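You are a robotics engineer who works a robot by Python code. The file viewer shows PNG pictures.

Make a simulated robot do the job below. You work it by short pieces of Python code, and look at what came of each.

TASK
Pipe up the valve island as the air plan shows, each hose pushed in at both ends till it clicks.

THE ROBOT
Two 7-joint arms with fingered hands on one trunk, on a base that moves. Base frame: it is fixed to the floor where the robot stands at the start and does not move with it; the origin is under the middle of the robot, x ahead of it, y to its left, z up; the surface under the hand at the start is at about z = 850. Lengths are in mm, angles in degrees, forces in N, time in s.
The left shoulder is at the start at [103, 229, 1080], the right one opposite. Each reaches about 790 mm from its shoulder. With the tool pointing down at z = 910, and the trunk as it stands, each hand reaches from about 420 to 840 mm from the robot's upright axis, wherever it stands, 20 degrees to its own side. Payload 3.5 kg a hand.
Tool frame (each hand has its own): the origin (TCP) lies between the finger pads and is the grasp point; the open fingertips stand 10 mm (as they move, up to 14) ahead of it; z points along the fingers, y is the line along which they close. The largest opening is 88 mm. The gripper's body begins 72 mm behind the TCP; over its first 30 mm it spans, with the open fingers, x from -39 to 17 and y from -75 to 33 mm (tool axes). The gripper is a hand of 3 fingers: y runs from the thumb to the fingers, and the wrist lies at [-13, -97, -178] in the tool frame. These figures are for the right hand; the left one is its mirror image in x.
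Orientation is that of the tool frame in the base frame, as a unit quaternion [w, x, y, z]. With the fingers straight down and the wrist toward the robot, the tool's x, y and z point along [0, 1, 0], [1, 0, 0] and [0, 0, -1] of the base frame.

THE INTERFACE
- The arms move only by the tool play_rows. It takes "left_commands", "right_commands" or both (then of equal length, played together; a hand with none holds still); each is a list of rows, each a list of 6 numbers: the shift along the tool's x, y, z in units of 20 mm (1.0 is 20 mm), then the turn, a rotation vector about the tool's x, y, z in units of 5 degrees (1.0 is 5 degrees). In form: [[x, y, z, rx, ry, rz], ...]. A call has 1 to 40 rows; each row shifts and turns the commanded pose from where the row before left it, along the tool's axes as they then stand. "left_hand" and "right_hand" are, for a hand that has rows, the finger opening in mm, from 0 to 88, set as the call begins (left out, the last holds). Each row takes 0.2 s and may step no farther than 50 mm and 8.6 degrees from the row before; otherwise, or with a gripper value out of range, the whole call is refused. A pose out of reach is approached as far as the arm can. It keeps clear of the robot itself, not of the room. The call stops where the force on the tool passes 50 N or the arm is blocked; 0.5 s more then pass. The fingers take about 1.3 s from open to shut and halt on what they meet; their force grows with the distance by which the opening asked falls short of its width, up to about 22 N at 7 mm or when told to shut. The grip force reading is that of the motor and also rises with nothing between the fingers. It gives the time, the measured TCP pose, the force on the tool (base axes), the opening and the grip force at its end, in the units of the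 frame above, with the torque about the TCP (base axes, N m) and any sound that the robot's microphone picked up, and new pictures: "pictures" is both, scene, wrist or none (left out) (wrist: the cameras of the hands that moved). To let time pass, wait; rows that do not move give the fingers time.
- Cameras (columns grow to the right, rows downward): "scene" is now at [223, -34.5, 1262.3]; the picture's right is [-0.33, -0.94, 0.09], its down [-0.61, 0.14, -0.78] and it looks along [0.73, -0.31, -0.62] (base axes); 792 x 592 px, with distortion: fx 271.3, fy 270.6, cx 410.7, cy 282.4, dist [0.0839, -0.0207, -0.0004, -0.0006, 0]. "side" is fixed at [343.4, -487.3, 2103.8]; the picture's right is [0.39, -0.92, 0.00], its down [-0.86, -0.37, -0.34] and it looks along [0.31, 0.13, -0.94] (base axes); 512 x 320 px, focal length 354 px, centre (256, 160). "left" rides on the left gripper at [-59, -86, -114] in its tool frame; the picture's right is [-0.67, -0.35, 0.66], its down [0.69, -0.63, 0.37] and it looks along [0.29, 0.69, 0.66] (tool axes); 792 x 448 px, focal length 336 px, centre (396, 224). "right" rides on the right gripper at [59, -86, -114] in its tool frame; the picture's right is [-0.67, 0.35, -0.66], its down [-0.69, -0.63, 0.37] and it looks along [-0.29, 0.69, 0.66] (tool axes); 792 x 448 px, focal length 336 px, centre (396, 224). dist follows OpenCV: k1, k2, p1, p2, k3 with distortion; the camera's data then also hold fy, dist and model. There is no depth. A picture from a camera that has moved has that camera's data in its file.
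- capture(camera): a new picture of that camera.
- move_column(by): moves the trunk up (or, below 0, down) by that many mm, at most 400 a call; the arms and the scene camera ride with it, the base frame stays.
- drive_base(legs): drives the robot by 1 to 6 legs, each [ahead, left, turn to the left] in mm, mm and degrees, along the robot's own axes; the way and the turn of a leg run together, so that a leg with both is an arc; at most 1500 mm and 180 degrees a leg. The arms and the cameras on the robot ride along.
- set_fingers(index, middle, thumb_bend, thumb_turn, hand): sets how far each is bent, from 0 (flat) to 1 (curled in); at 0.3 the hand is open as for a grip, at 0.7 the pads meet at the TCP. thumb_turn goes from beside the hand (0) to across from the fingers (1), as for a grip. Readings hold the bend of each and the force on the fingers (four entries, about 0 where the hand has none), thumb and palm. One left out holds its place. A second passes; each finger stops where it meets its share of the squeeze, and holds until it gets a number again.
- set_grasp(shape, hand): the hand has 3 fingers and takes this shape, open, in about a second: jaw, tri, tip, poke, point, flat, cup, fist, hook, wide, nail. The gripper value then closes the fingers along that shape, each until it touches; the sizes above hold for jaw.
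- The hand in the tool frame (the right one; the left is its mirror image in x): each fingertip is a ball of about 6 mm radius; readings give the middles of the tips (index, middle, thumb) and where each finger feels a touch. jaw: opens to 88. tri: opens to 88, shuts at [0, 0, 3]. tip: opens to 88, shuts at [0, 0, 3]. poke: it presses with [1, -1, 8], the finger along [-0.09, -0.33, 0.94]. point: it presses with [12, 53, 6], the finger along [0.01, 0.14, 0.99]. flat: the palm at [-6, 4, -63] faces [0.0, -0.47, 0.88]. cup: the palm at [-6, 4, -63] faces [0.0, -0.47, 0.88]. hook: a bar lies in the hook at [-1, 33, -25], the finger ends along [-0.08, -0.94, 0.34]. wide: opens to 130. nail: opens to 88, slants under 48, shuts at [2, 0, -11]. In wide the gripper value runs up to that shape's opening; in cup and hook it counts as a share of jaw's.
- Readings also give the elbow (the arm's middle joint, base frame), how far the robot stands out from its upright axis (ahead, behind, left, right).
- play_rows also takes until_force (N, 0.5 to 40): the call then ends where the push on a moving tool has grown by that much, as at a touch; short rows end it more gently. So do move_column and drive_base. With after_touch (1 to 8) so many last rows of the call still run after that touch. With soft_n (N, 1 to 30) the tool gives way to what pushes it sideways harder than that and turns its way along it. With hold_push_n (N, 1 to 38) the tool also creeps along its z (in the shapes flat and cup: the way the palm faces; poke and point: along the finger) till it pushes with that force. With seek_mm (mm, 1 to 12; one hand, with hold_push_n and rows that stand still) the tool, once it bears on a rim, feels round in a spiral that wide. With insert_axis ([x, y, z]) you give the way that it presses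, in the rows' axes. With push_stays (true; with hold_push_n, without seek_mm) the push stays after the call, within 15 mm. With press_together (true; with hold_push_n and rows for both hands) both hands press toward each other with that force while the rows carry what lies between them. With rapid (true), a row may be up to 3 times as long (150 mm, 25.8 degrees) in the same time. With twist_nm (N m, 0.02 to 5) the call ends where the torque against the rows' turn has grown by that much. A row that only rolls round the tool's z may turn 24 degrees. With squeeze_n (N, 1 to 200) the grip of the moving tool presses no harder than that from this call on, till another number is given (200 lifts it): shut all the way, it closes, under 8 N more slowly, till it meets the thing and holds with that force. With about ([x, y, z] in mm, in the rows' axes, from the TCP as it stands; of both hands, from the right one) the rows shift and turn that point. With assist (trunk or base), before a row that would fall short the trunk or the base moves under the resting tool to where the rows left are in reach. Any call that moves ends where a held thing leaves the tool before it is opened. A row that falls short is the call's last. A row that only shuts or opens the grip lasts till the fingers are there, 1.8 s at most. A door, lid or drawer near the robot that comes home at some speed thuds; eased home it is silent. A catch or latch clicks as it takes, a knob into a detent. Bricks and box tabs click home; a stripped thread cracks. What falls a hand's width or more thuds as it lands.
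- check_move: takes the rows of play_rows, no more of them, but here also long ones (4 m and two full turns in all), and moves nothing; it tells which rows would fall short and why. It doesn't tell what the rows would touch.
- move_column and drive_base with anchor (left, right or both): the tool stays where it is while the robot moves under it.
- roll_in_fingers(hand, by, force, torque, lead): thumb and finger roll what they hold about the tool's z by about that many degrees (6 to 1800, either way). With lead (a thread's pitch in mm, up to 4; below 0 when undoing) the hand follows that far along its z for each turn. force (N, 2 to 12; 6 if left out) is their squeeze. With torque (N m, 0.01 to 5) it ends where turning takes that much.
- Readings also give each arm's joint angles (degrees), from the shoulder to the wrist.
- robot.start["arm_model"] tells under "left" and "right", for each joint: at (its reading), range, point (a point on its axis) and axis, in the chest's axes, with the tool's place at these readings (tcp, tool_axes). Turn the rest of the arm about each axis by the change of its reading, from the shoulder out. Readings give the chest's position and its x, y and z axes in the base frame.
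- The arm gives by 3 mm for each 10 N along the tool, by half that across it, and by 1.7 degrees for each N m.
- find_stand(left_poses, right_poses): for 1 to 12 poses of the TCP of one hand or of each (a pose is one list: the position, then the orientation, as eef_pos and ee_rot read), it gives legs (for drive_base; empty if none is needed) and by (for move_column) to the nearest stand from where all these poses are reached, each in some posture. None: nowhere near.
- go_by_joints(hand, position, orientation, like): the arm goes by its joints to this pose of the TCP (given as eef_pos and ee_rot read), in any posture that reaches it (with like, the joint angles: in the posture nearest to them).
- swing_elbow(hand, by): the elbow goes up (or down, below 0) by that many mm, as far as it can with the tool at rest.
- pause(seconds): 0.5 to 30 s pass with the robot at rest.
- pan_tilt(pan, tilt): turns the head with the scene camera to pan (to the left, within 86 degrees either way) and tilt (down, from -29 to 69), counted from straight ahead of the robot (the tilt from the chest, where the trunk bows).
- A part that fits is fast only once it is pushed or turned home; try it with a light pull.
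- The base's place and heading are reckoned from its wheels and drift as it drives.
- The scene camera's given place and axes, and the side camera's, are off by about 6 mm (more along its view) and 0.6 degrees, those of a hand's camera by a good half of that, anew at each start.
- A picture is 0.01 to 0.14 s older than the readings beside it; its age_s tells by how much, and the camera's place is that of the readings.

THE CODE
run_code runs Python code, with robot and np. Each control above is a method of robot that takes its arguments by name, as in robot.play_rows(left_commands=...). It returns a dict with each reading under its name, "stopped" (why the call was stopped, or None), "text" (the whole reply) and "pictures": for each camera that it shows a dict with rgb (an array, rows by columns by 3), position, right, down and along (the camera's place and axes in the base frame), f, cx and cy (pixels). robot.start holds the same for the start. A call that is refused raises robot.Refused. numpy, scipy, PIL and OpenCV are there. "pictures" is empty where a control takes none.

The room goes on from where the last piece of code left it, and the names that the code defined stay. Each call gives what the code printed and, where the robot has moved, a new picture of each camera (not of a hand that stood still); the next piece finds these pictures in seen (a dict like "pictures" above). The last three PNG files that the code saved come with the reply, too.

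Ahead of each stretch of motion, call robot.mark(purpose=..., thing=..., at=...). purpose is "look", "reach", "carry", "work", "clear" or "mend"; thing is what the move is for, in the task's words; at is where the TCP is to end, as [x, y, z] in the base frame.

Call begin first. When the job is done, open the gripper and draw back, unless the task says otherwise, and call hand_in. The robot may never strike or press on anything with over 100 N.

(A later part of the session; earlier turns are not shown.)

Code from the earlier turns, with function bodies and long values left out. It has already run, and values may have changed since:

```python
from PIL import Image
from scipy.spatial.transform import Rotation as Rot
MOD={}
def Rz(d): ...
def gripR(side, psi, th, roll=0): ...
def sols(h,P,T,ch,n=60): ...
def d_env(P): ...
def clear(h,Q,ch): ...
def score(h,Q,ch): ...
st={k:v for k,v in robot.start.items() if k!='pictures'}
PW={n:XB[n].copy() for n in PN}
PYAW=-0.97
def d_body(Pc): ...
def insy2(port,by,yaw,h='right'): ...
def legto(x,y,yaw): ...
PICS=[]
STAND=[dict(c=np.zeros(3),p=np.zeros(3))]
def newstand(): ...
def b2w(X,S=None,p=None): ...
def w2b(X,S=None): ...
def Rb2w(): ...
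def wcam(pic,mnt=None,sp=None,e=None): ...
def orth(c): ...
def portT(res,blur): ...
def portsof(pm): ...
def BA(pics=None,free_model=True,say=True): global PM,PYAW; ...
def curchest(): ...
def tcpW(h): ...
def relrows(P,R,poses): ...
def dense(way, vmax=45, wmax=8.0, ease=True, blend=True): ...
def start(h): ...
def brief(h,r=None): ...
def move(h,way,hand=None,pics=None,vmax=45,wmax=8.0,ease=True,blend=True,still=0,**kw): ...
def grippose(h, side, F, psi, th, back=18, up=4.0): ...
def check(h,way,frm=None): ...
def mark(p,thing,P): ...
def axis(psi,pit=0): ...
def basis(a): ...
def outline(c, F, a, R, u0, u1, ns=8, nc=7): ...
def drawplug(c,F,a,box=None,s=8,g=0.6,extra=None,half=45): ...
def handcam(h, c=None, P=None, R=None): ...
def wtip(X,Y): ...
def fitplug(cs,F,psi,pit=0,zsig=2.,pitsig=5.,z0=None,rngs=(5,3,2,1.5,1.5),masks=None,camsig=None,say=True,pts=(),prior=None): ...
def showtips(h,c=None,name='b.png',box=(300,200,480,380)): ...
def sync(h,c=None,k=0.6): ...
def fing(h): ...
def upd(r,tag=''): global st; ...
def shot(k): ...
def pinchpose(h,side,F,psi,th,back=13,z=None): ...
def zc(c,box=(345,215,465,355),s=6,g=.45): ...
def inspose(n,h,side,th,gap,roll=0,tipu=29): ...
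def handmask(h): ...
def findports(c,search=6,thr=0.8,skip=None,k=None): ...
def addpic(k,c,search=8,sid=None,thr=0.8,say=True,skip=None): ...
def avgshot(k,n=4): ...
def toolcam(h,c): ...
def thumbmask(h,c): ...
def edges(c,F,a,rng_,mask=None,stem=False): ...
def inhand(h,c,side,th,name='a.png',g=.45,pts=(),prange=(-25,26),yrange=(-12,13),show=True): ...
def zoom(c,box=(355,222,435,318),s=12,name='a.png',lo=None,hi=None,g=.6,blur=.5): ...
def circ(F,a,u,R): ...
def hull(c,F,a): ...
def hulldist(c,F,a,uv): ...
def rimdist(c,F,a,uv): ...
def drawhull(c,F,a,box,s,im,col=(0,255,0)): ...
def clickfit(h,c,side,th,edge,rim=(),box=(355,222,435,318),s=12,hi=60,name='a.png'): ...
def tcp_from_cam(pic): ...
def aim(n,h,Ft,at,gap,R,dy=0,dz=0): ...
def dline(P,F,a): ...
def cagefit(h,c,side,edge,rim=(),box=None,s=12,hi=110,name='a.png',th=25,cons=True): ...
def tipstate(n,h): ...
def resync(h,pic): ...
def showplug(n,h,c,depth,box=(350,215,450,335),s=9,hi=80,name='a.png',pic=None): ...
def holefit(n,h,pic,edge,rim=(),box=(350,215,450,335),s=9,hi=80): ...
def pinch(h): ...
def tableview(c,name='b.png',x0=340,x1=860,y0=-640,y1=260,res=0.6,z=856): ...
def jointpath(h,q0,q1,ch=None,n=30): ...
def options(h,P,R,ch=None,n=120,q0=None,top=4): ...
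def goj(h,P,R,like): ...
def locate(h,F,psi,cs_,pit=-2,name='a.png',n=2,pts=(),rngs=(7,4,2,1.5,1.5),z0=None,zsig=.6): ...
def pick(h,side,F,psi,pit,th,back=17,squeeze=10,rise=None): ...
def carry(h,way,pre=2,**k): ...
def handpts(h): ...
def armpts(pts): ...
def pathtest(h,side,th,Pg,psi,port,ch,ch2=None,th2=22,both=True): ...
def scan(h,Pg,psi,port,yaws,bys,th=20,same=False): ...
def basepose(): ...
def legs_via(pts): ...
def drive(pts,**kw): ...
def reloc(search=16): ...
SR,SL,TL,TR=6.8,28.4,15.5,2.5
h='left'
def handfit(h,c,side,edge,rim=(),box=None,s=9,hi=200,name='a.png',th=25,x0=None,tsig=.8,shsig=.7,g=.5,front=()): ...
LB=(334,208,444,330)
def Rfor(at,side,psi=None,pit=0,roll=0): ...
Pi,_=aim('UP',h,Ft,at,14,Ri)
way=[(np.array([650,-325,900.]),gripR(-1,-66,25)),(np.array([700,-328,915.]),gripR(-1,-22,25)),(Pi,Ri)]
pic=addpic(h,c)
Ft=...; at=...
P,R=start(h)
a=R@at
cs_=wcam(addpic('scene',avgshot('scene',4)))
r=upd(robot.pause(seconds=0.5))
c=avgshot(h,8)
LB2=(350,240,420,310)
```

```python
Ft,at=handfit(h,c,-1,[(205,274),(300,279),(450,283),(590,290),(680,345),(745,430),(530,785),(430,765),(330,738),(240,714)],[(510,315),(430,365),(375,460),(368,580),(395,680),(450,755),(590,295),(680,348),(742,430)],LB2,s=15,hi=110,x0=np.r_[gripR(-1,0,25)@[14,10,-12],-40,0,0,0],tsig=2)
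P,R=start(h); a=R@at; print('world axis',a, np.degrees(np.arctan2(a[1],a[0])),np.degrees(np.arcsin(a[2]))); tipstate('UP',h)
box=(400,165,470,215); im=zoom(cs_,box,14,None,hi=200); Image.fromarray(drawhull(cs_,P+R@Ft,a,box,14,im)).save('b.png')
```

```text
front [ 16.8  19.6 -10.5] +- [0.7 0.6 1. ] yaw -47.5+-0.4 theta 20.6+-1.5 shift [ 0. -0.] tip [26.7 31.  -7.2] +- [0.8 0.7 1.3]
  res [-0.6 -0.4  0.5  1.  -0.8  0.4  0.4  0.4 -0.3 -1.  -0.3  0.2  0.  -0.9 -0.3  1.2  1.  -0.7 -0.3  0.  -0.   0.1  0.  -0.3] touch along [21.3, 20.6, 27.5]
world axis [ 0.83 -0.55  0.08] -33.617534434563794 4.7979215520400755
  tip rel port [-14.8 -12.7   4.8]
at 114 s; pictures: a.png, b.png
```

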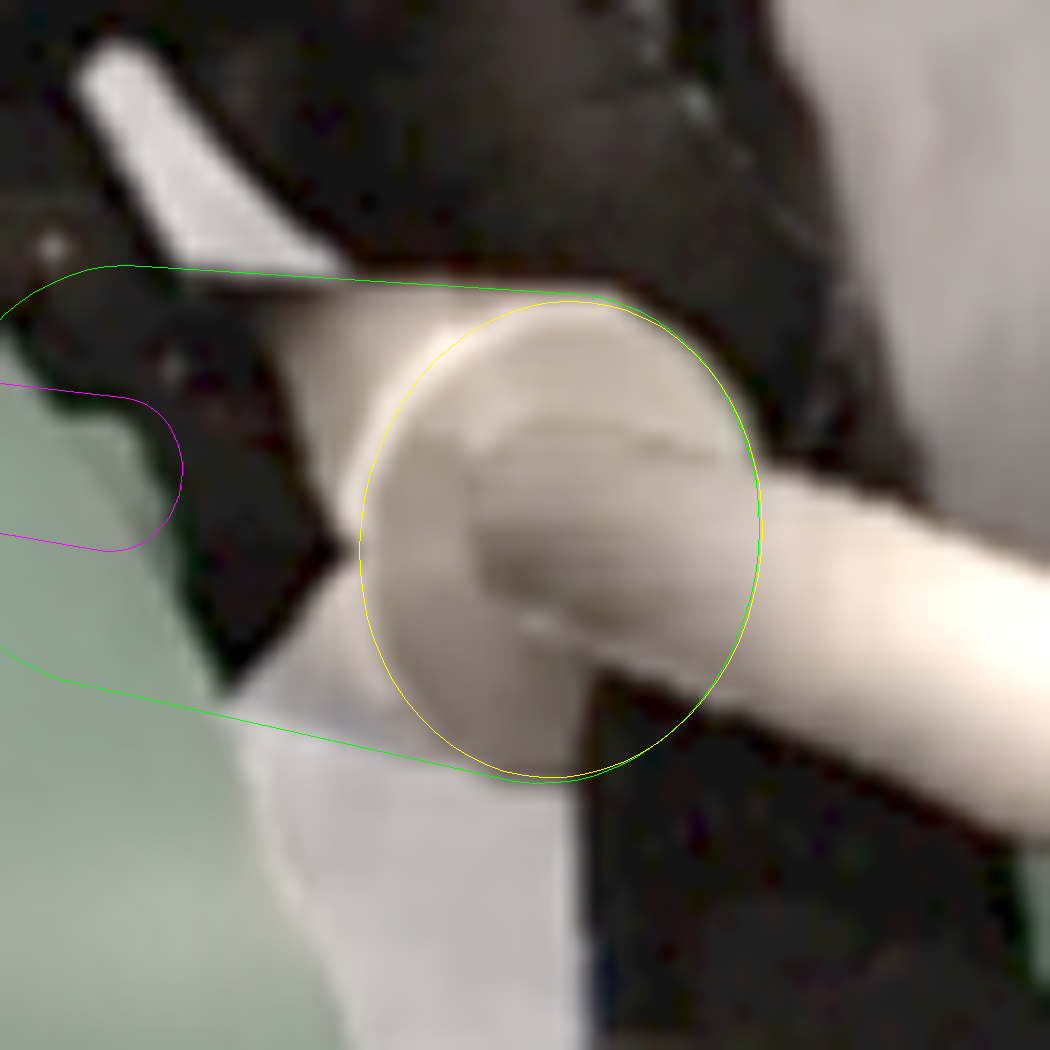

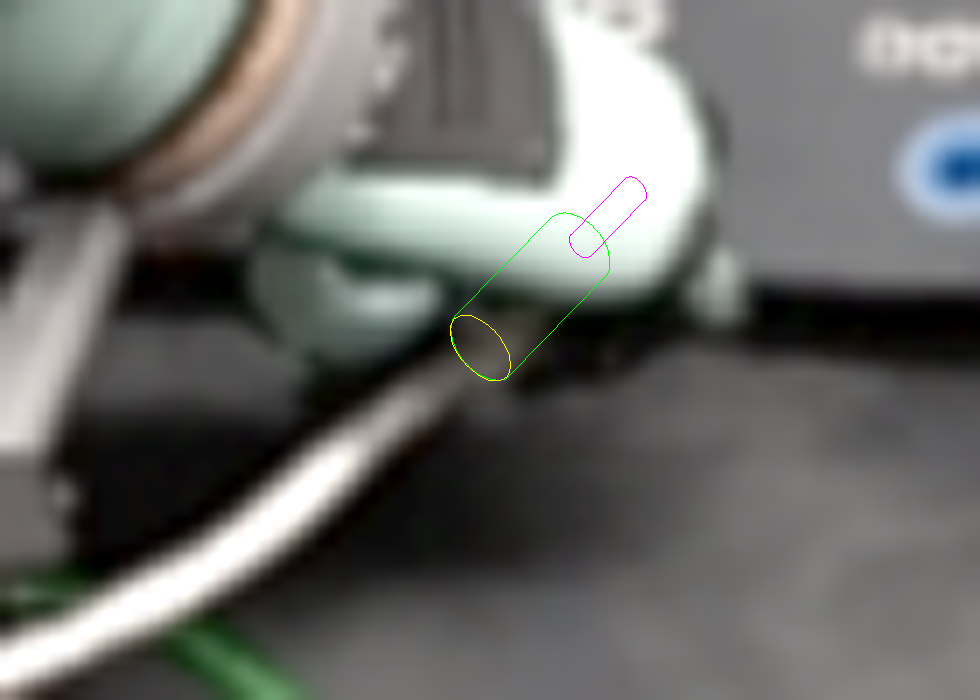

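```python
print(MOD['left']['lim'].T)
for roll in (0,-15,15,-30,30):
  for yw in (0,-8):
    Ri=Rfor(at,-1,psi=PYAW+yw,roll=roll); Pi,_=aim('UP',h,Ft,at,8,Ri); Pe,_=aim('UP',h,Ft,at,-16,Ri)
    Q,pts=sols(h,Pe,Ri,curchest()); Q=Q[Q[:,5]>0]; sc=score(h,Q,curchest()); 
    print(roll,yw,check(h,[(Pi,Ri),(Pe,Ri)]),[(q.round(),np.round([a[0] for a in clear(h,q[None],curchest())])) for q in Q[np.argsort(-sc)[:1]]])
```

```text
[[ -66.  -23. -147.    2. -164. -164. -172.]
 [ 170.  147.  147.  144.  164.  164.  172.]]
0 0 ('every row is in reach', 5) [(array([  86.,   59., -105.,   86., -144.,   37., -134.]), array([106.,  -2., 291.]))]
0 -8 ('every row is in reach', 4) [(array([  93.,   58., -118.,   84., -139.,   22., -130.]), array([100.,   1., 286.]))]
-15 0 ('every row is in reach', 6) [(array([  56.,   61.,  -64.,   86., -145.,   36., -152.]), array([114.,  -2., 302.]))]
-15 -8 ('every row is in reach', 5) [(array([  93.,   59., -126.,   83.,  143.,    9.,  -37.]), array([ 96.,   0., 288.]))]
15 0 ('left hand would fall short: row 4 (row 4: joint 5, 7 at its end (1 is at the shoulder); short by 2.0 mm and 4.0 degrees; another posture of the arm reaches the last pose; with assist the robot looks for a place from which the rows are in reach)', 5) [(array([  91.,   52., -110.,   82., -139.,   51., -148.]), array([105.,  -2., 278.]))]
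15 -8 ('every row is in reach', 4) [(array([  97.,   52., -122.,   83., -134.,   36., -144.]), array([105.,   2., 274.]))]
-30 0 ('every row is in reach', 7) [(array([  78.,   64., -106.,   85.,  138.,   15.,  -34.]), array([109.,  -2., 303.]))]
-30 -8 ('every row is in reach', 7) [(array([ 67.,  65., -88.,  80.,  26.,   3.,  70.]), array([ 99.,  -1., 308.]))]
30 0 ('left hand would fall short: row 5 (row 5: joint 5, 7 at its end (1 is at the shoulder); short by 2.0 mm and 8.0 degrees; another posture of the arm reaches the last pose; with assist the robot looks for a place from which the rows are in reach)', 6) [(array([ 46.,  17., -13.,  75., 144., 103., 129.]), array([ 89.,  -2., 175.]))]
30 -8 ('every row is in reach', 5) [(array([ 42.,   9.,   1.,  79., 140.,  98., 113.]), array([ 69.,   2., 135.]))]
at 114 s; pictures: scene, side
```

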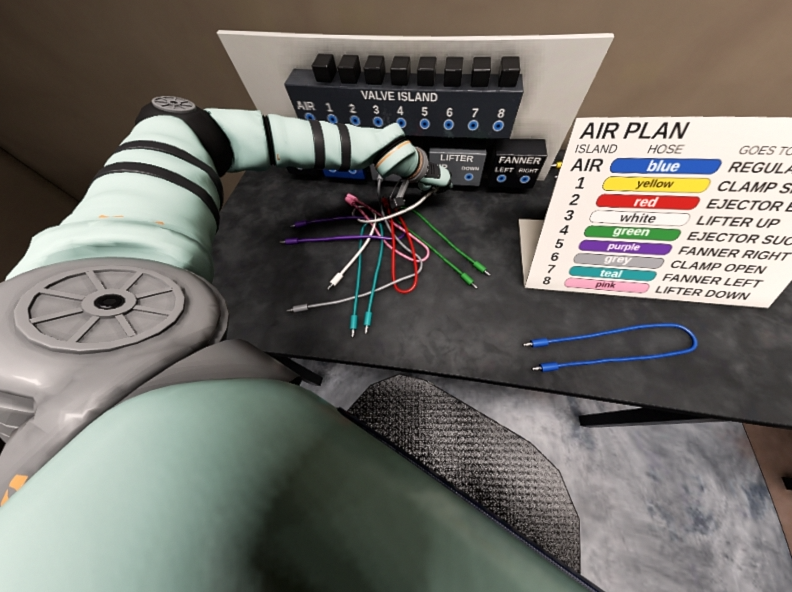

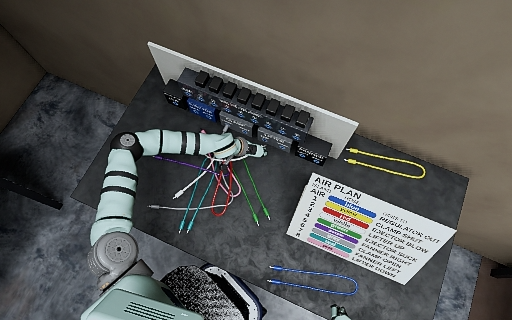

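```python
Ri=Rfor(at,-1,psi=PYAW-2,roll=-5); Pi,_=aim('UP',h,Ft,at,9,Ri)
print(check(h,[(Pi,Ri)]))
mark('carry','white hose',Pi)
r=move(h,[(Pi,Ri)],vmax=10,wmax=5.5); fing(h)
def look(h,box,s=12,hi=110,n=5,g=.55):
    global c,pic
    c=avgshot(h,n); pic=addpic(h,c)
    if pic['obs']: BA([p for p in PICS if p['s']==len(STAND)-1],free_model=False); resync(h,pic)
    else: sync(h,c)
    Image.fromarray(drawhull(handcam(h,c,np.zeros(3),np.eye(3)),Ft,at,box,s,zoom(c,box,s,None,hi=hi,g=g))).save('a.png')
LB3=(340,230,425,315)
look(h,LB3); tipstate('UP',h)
```

```text
('every row is in reach', 5)
left t=116.0 P=[ 778.  -311.9  886.1] F=[ 0.   1.4 -0.7] M=[-0.03 -0.01 -0.06] w=3.8 g=0.1 q=[  37   46  -29   93 -163   68  173] el=[ 498.  -24. 1024.] err=[-0.1 -0.2 -1. ] 0.4deg
   left_touch : [[-1.0, 10.9, -12.6], [7.9, 8.9, -23.1], None]
   left joints allow a turn about the tool's z of : [110.0, 0.0]
  tips [[-2.6, 8.0, -9.9], [6.9, -2.5, -38.6], [-4.1, -7.4, -11.9]] ff [4.4, 3.6, 0.0, 0.0, 0.0, 0.0] touch [[-1.0, 10.9, -12.6], [7.9, 8.9, -23.1], None]
left 5 ports; offset [-0. -0. -1.] spread [0.  0.1 0.2] ncc 0.9 
rms 0.27 panel [ 827.05   -1.04 1027.82  902.8 ] +- [0. 0. 0. 0.] pitch -49.97 stand [-0.04  1.58 -0.6 ] +- [0.47 0.72 0.07]
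  tip rel port [-9.1  0.  -0.9]
at 116 s; pictures: scene, left, side, a.png
```

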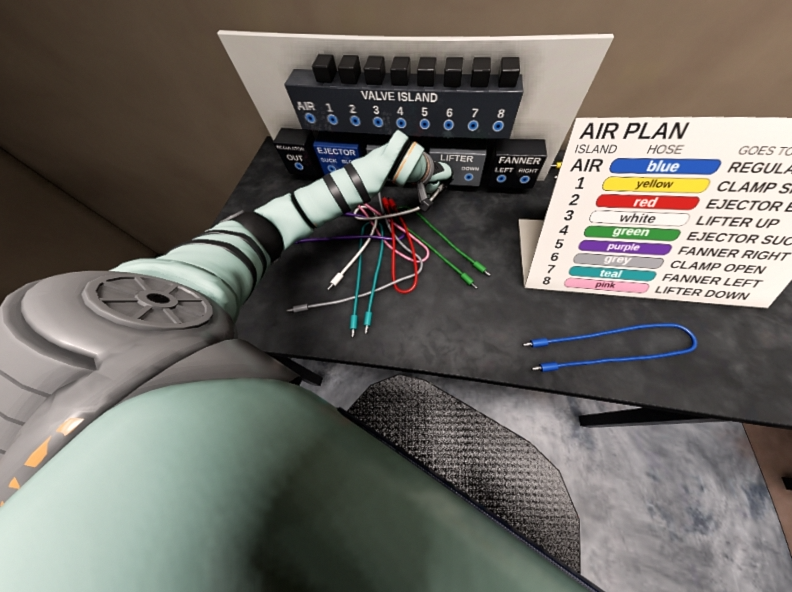

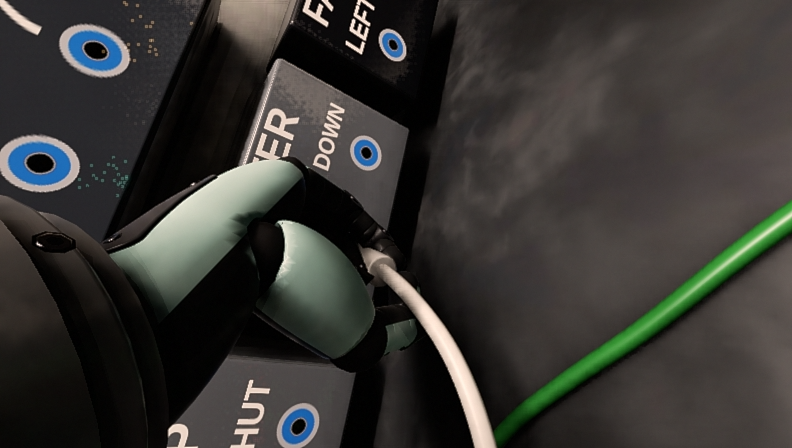

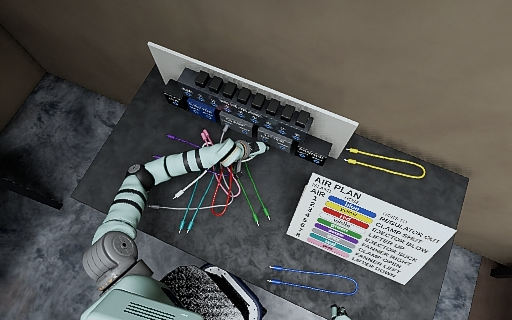

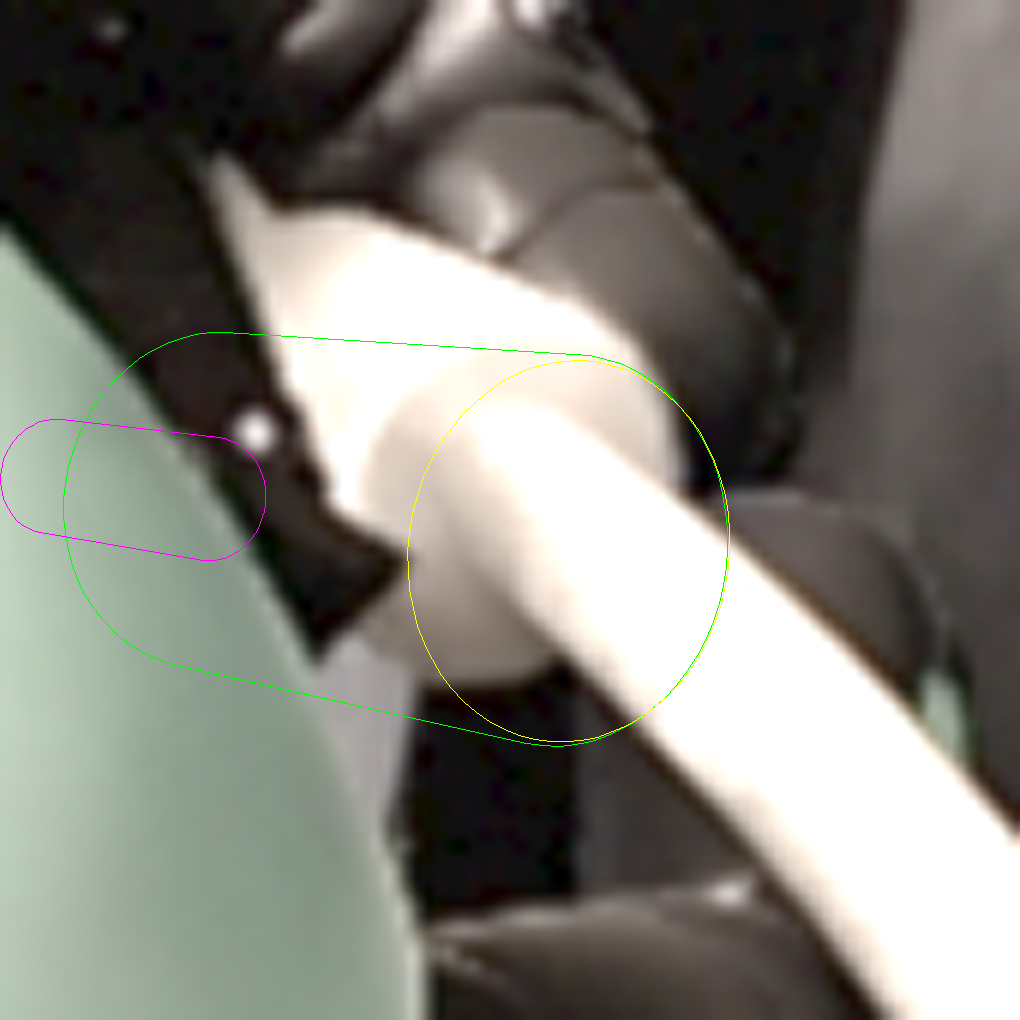

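```python
c=avgshot(h,8)
_=zoom(c,LB3,12,'b.png',hi=220,g=.7,blur=.4)
Ft,at=handfit(h,c,-1,[(290,212),(350,207),(420,228),(500,265),(580,308),(650,375),(682,470),(480,688),(420,675),(365,642)],[(365,490),(390,420),(440,378),(580,310),(650,378),(680,470),(490,687)],LB3,s=12,hi=220,x0=np.r_[gripR(-1,0,25)@[14,20,-12],-60,0,0,0],tsig=2,g=.7)
P,R=start(h); a=R@at; print('world axis',a, np.degrees(np.arctan2(a[1],a[0])),np.degrees(np.arcsin(a[2]))); tipstate('UP',h)
```

```text
front [12.9 26.4 -5.1] +- [0.8 0.8 0.7] yaw -56.8+-0.4 theta 33.1+-0.8 shift [-0.3  0.1] tip [19.6 39.2  0.4] +- [0.7 0.8 0.8]
  res [-0.9 -0.9  0.2  2.   2.8 -0.5 -2.9 -0.5  0.9  2.8 -2.3 -1.5 -2.6  4.2 -0.  -2.4 -0.4 -0.4  0.1 -0.7  2.3] touch along [21.5, 23.1]
world axis [ 0.95 -0.26 -0.17] -15.068501173924739 -9.665469877335383
  tip rel port [ -6.2 -10.4  -8.7]
at 116 s; pictures: b.png, a.png
```

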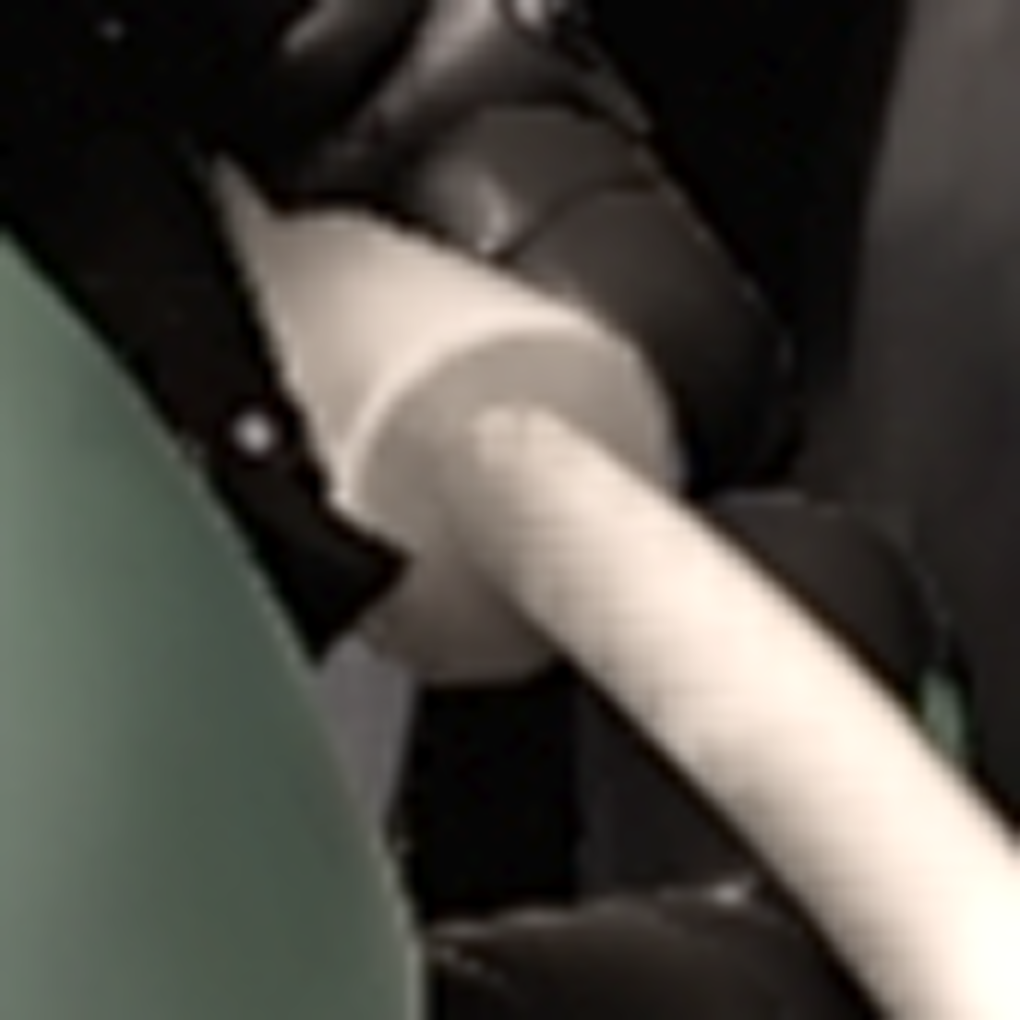

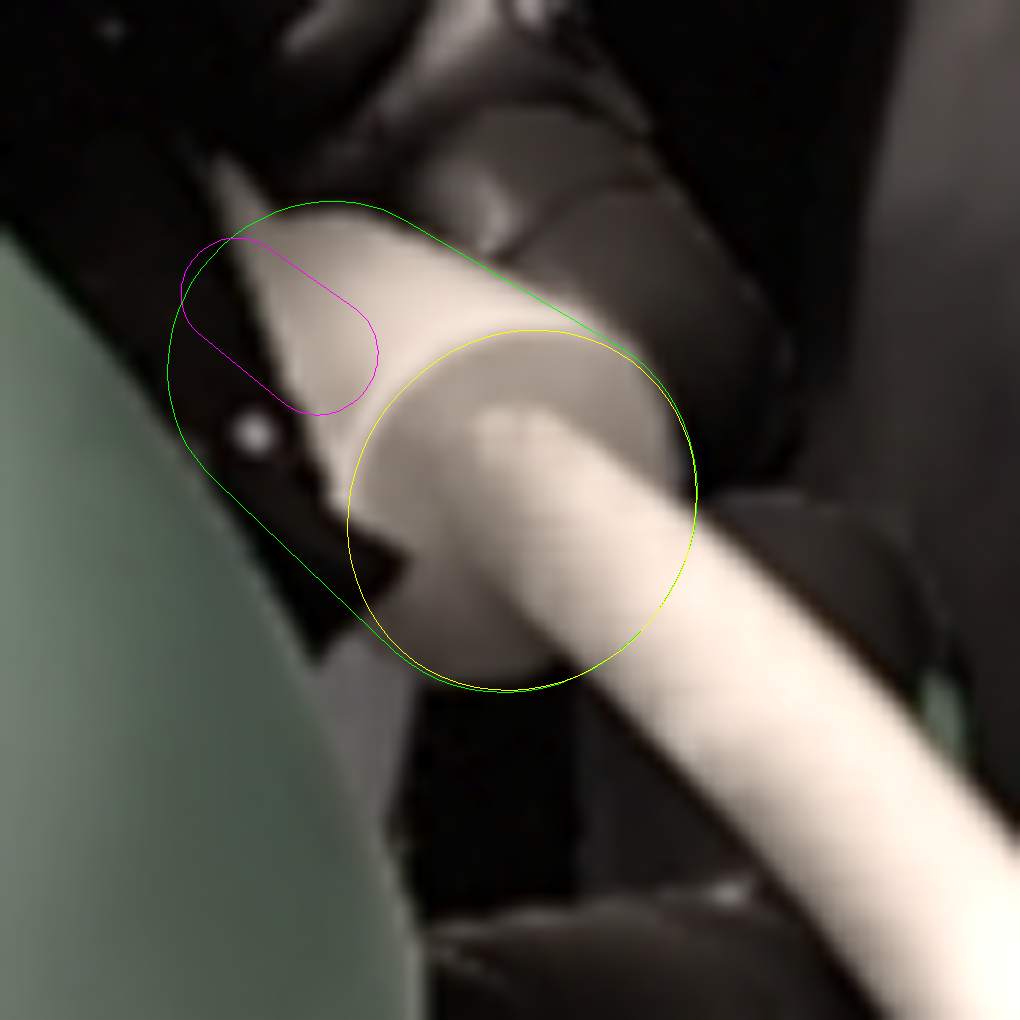

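```python
Ft,at=handfit(h,c,-1,[(285,213),(350,208),(420,228),(500,266),(575,305),(640,358),(675,425),(480,685),(420,673)],[(347,490),(377,412),(440,357),(520,329),(590,328),(638,360),(673,428),(490,684),(420,672)],LB3,s=12,hi=220,x0=np.r_[gripR(-1,0,25)@[14,20,-12],-60,0,0,0],tsig=2,g=.7)
P,R=start(h); a=R@at; print('world axis',a, np.degrees(np.arctan2(a[1],a[0])),np.degrees(np.arcsin(a[2]))); tipstate('UP',h)
for roll in (-5,-15,-25,-35):
  for yw in (0,-7,-14):
    Ri=Rfor(at,-1,psi=PYAW+yw,roll=roll); Pi,_=aim('UP',h,Ft,at,6,Ri); Pe,_=aim('UP',h,Ft,at,-7,Ri)
    HP=Pe+handpts(h)[:,:3]@Ri.T
    print(roll,yw,'rot',np.degrees(Rot.from_matrix(R.T@Ri).magnitude()).round(),check(h,[(Pi,Ri),(Pe,Ri)])[0][:150],(d_env(HP)-handpts(h)[:,3]).min().round())
```

```text
front [12.4 25.7 -5.3] +- [0.8 0.8 0.7] yaw -56.2+-0.4 theta 34.3+-0.7 shift [-0.3  0.1] tip [19.1 38.4  0.6] +- [0.8 0.8 0.8]
  res [ 0.  -0.9 -0.4  1.3  2.2  0.3 -1.7 -0.7  0.7 -0.6 -0.5 -1.2 -0.8  1.1  0.5 -1.5 -0.5  1.1 -0.4  0.1 -0.7  2.1] touch along [20.7, 22.5]
world axis [ 0.95 -0.25 -0.19] -14.802519989463809 -11.0511805659176
  tip rel port [ -7.1 -10.2  -9.1]
-5 0 rot 19.0 left hand would fall short: row 1, 2, 3 (row 1: joint 5, 7 at its end (1 is at the shoulder); short by 1.0 mm and 7.0 degrees; another posture of the  13.0
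-5 -7 rot 15.0 left hand would fall short: row 1, 2, 3 (row 1: joint 5, 7 at its end (1 is at the shoulder); short by 3.0 mm and 5.0 degrees; another posture of the  15.0
-5 -14 rot 14.0 left hand would fall short: row 1, 2 (row 1: joint 5, 7 at its end (1 is at the shoulder); short by 7.0 mm and 7.0 degrees; another posture of the arm 17.0
-15 0 rot 18.0 left hand would fall short: row 1, 2, 3 (row 1: joint 5, 7 at its end (1 is at the shoulder); short by 1.0 mm and 6.0 degrees; another posture of the  13.0
-15 -7 rot 13.0 left hand would fall short: row 1, 2 (row 1: joint 5, 7 at its end (1 is at the shoulder); short by 2.0 mm and 7.0 degrees; another posture of the arm 14.0
-15 -14 rot 11.0 left hand would fall short: row 1 (row 1: joint 5, 7 at its end (1 is at the shoulder); short by 3.0 mm and 4.0 degrees; another posture of the arm re 15.0
-25 0 rot 22.0 left hand would fall short: row 1, 2, 3, 4 (row 1: joint 5, 7 at its end (1 is at the shoulder); short by 2.0 mm and 5.0 degrees; another posture of t 13.0
-25 -7 rot 18.0 left hand would fall short: row 1, 2 (row 1: joint 5, 7 at its end (1 is at the shoulder); short by 2.0 mm and 4.0 degrees; another posture of the arm 14.0
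-25 -14 rot 16.0 every row is in reach 14.0
-35 0 rot 29.0 left hand would fall short: row 1, 2, 3 (row 1: joint 5, 7 at its end (1 is at the shoulder); short by 2.0 mm and 6.0 degrees; another posture of the  13.0
-35 -7 rot 26.0 every row is in reach 13.0
-35 -14 rot 25.0 every row is in reach 13.0
at 116 s; pictures: scene, side, a.png
```

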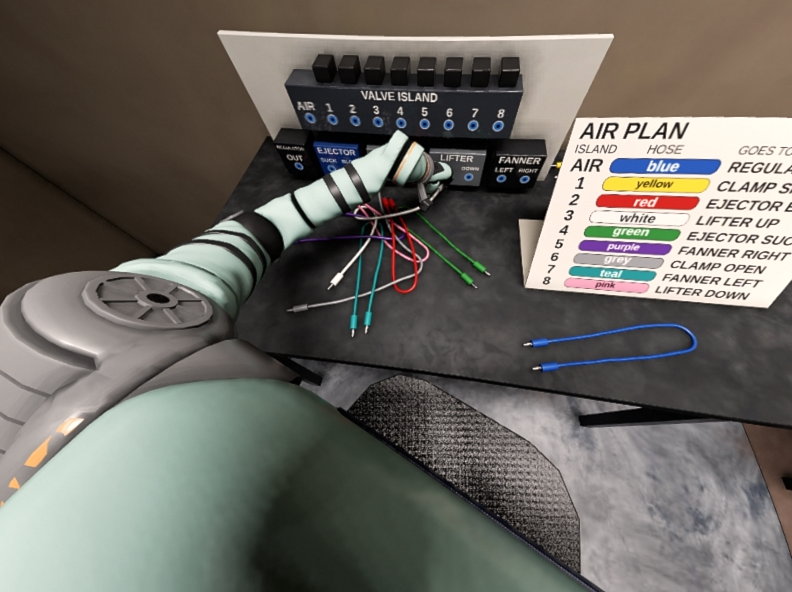

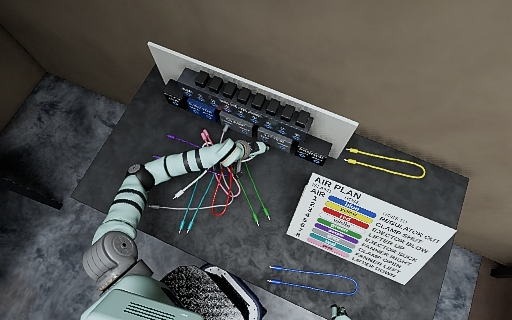

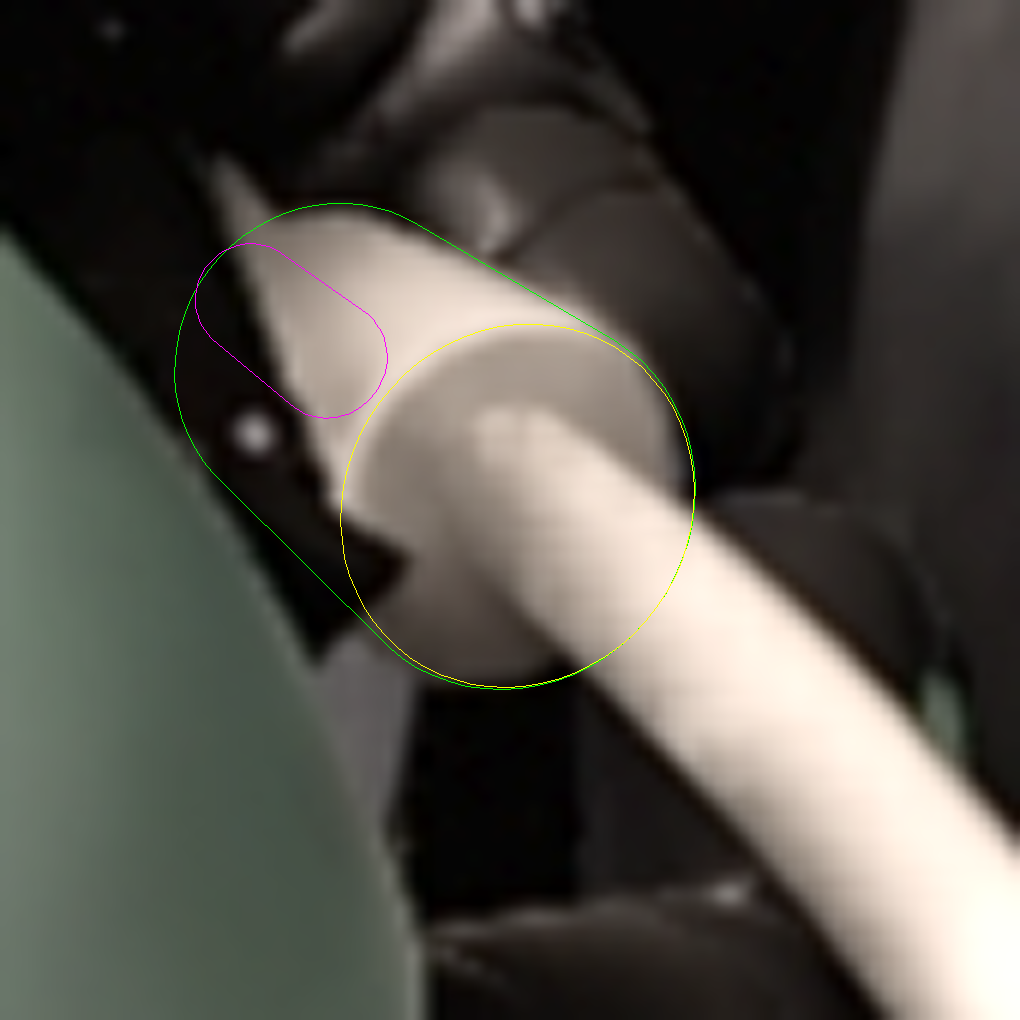

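```python
P,R=start(h); a=R@at
Ri=Rot.from_rotvec(np.radians(-8)*a).as_matrix()@R
tipW=PW['UP']+axis(PYAW)*1.0-a*5.0
Pi=tipW-Ri@(Ft+TL*at); print(Pi-P,check(h,[(Pi,Ri),(Pi+a*9+[0,-8,-6],Ri)]))
r=move(h,[(Pi,Ri)],vmax=5,wmax=3); fing(h)
look(h,LB3,hi=220,g=.7); tipstate('UP',h)
```

```text
[2.83 8.77 9.09] ('every row is in reach', 2)
left t=117.3 P=[ 781.3 -303.5  896.1] F=[ 0.4 -1.4 -0.2] M=[-0.01 -0.02 -0.02] w=4.4 g=0.0 q=[  33   44  -20   93 -157   66  169] el=[ 487.  -18. 1012.] err=[ 0.3 -0.9  0.2] 0.5deg
   left_touch : [[-1.6, 12.0, -12.6], [6.8, 13.3, -23.6], None]
   left joints allow a turn about the tool's z of : [110.0, 0.0]
  tips [[-2.6, 8.0, -9.9], [7.8, -2.9, -38.9], [-2.6, -8.5, -11.6]] ff [2.1, 2.4, 0.0, 0.0, 0.0, 0.0] touch [[-1.6, 12.0, -12.6], [6.8, 13.3, -23.6], None]
left 5 ports; offset [-0.  -1.   0.4] spread [0.  0.2 0.2] ncc 0.89 
rms 0.3 panel [ 827.05   -1.04 1027.82  902.8 ] +- [0. 0. 0. 0.] pitch -49.97 stand [-0.02  1.66 -0.59] +- [0.42 0.67 0.06]
  tip rel port [-3.5  0.1  1.1]
at 117 s; pictures: scene, left, side, a.png
```

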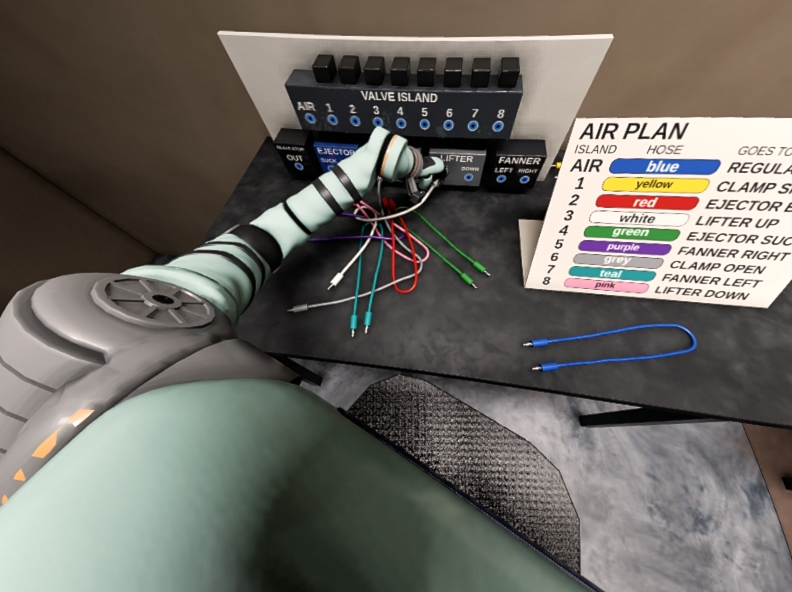

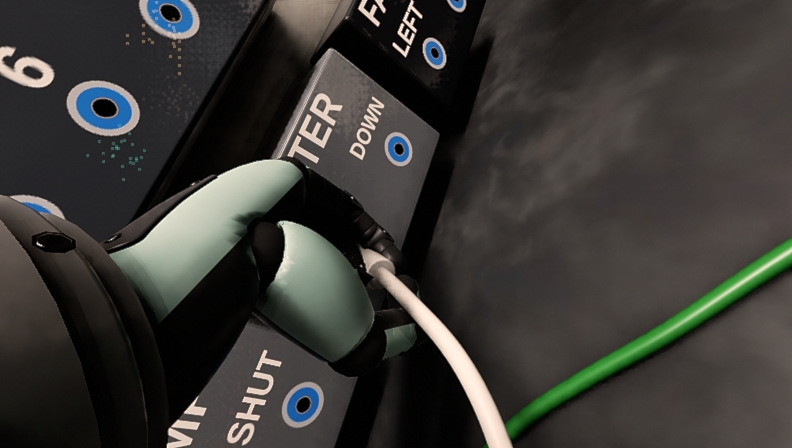

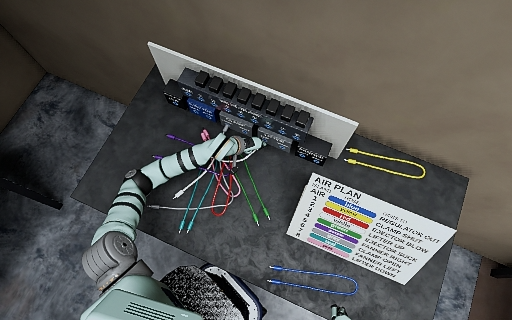

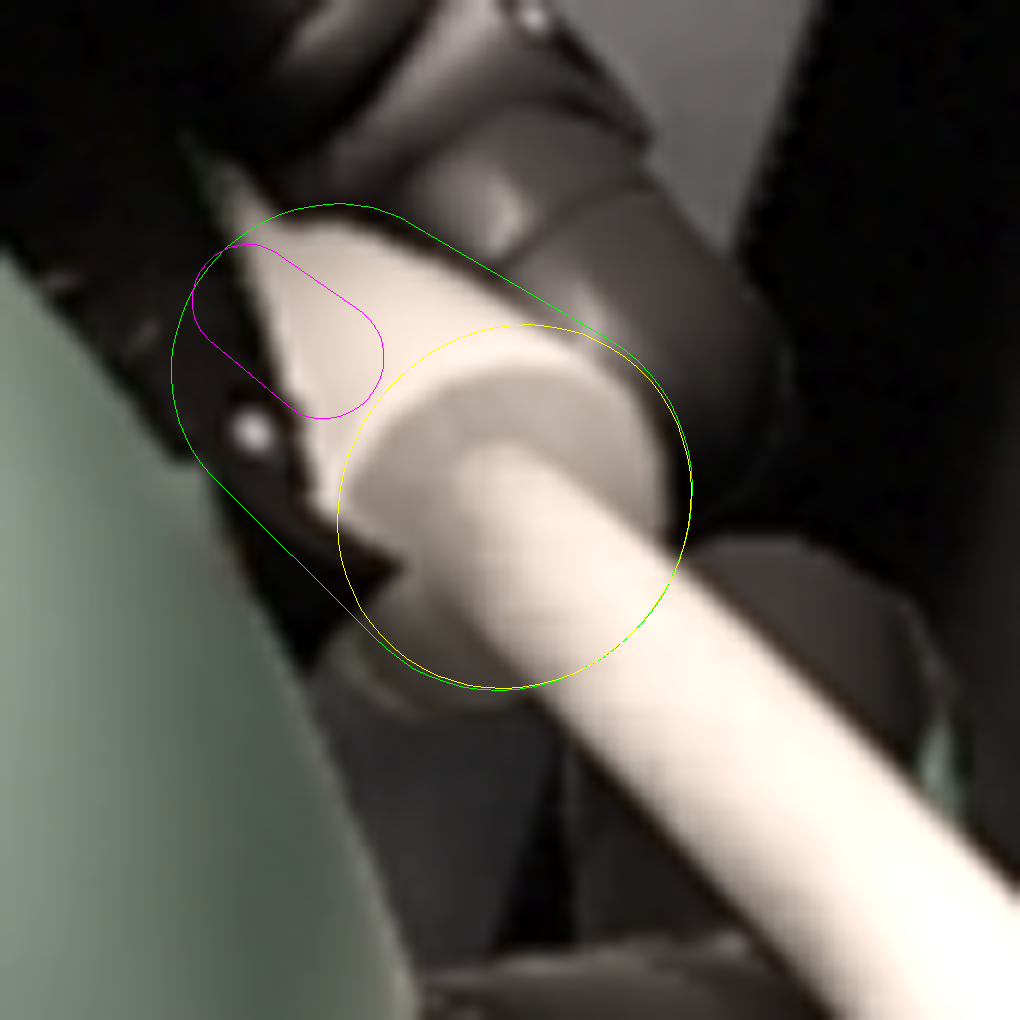

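```python
c=avgshot(h,8)
_=zoom(c,LB3,12,'b.png',hi=60,g=.7,blur=.4)
Ft,at=handfit(h,c,-1,[(290,224),(340,221),(420,258),(500,305),(570,350),(630,405),(662,480),(410,710),(355,680)],[(345,490),(395,412),(460,372),(530,364),(590,378),(630,410),(661,480),(440,714)],LB3,s=12,hi=220,x0=np.r_[gripR(-1,0,25)@[14,20,-12],-60,0,0,0],tsig=2,g=.7)
P,R=start(h); a=R@at; print('world axis',a, np.degrees(np.arctan2(a[1],a[0])),np.degrees(np.arcsin(a[2]))); tipstate('UP',h)
print(Rz(-PYAW)@(P+R@(Ft+TL*at)-PW['UP']))
```

```text
front [13.3 25.6 -5.9] +- [0.8 0.8 0.7] yaw -57.7+-0.4 theta 33.7+-0.8 shift [-0.2 -0.2] tip [19.7 38.5 -0.3] +- [0.8 0.9 0.8]
  res [-0.5 -0.2 -0.4  1.1  1.7  0.1 -1.7 -0.2  1.3 -1.6 -0.7 -0.1 -0.   0.6  0.3 -1.2 -0.7 -0.3 -0.2  0.4  2.5] touch along [19.9, 19.3]
world axis [ 0.95 -0.28 -0.17] -16.252151995993017 -9.866137287368485
  tip rel port [-3.2  0.6  2. ]
[-3.1   1.14  1.93]
at 117 s; pictures: b.png, a.png
```

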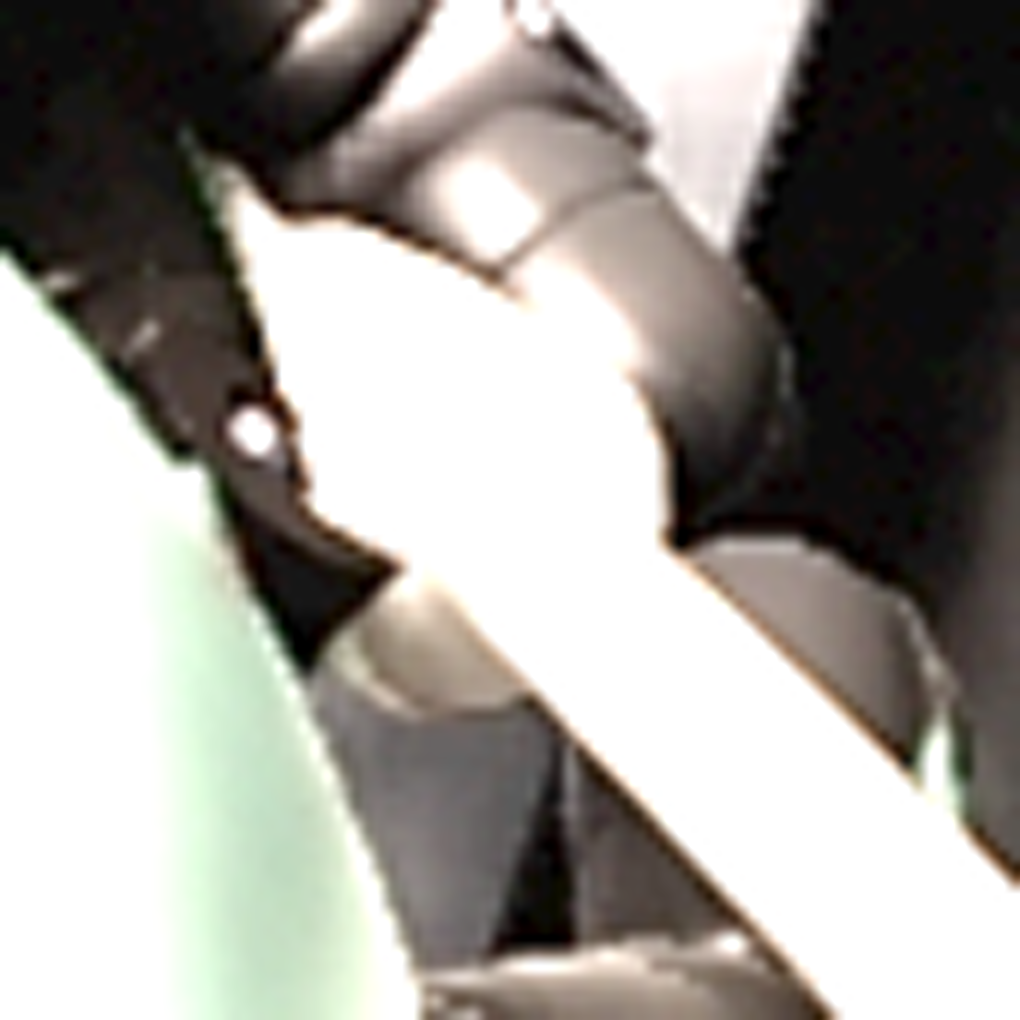

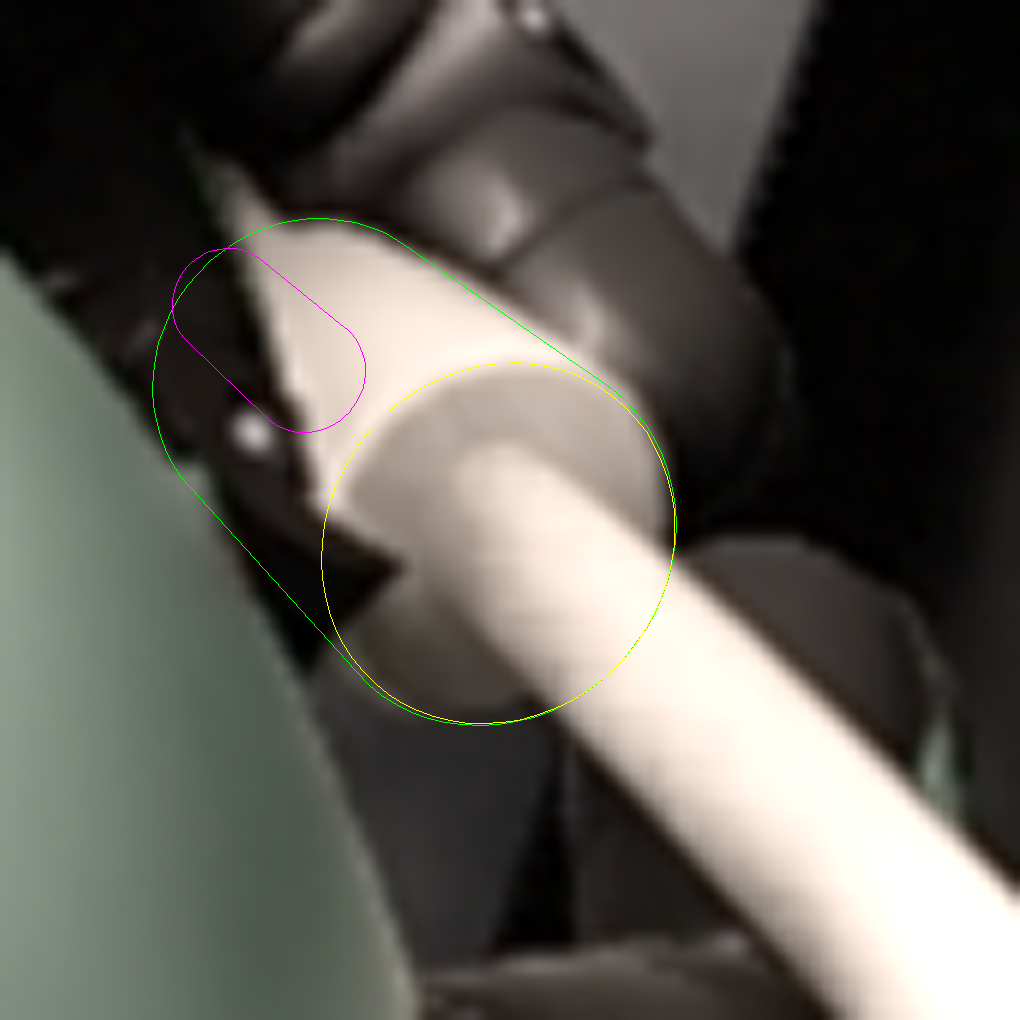

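```python
mark('work','white hose',P+[9,-7,-5])
P,R=start(h); tip=P+R@(Ft+TL*at)
P1=P+(PW['UP']+[0,0,0.3]-tip)*0.9; P2=P1+np.array([3.5,-1.5,-0.8]); P3=P2+[2.5,-4,-2.2]
r=move(h,[(P1,R),(P2,R),(P3,R)],vmax=1.6,ease=False,still=2,until_force=3); fing(h)
look(h,LB3,hi=220,g=.7); tipstate('UP',h)
```

```text
left t=119.7 P=[ 787.4 -309.1  892.1] F=[-2.  -0.2  0.7] M=[-0.01 -0.05 -0.01] w=4.9 g=0.0 q=[  34   42  -20   90 -157   65  168] el=[ 488.  -23. 1014.] err=[-2.8  0.4  0.6] 0.3deg
  STOPPED: stopped in row 9 (left hand): the force on the tool changed by as much as was asked; the commanded pose now lies on the row's line, as far along as the tool got
   left_touch : [[0.4, 8.7, -13.3], [5.7, 11.0, -23.3], [-0.9, -5.6, -13.6]]
   left joints allow a turn about the tool's z of : [100.0, 0.0]
   stopped in row 9 (left hand) : the force on the tool changed by as much as was asked; the commanded pose now lies on the row's line, as far along as the tool got
  tips [[-3.3, 8.2, -10.0], [7.1, -2.9, -40.2], [-2.6, -8.5, -11.6]] ff [3.3, 4.7, 0.0, 0.0, 1.3, 0.1] touch [[0.4, 8.7, -13.3], [5.7, 11.0, -23.3], [-0.9, -5.6, -13.6]]
left 5 ports; offset [-0.  -1.1  0.3] spread [0.  0.8 0.3] ncc 0.88 
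rms 0.37 panel [ 827.05   -1.04 1027.82  902.8 ] +- [0. 0. 0. 0.] pitch -49.97 stand [ 0.04  1.63 -0.57] +- [0.38 0.64 0.06]
  tip rel port [ 3.  -4.9 -1.9]
at 121 s; pictures: scene, left, side, a.png
```

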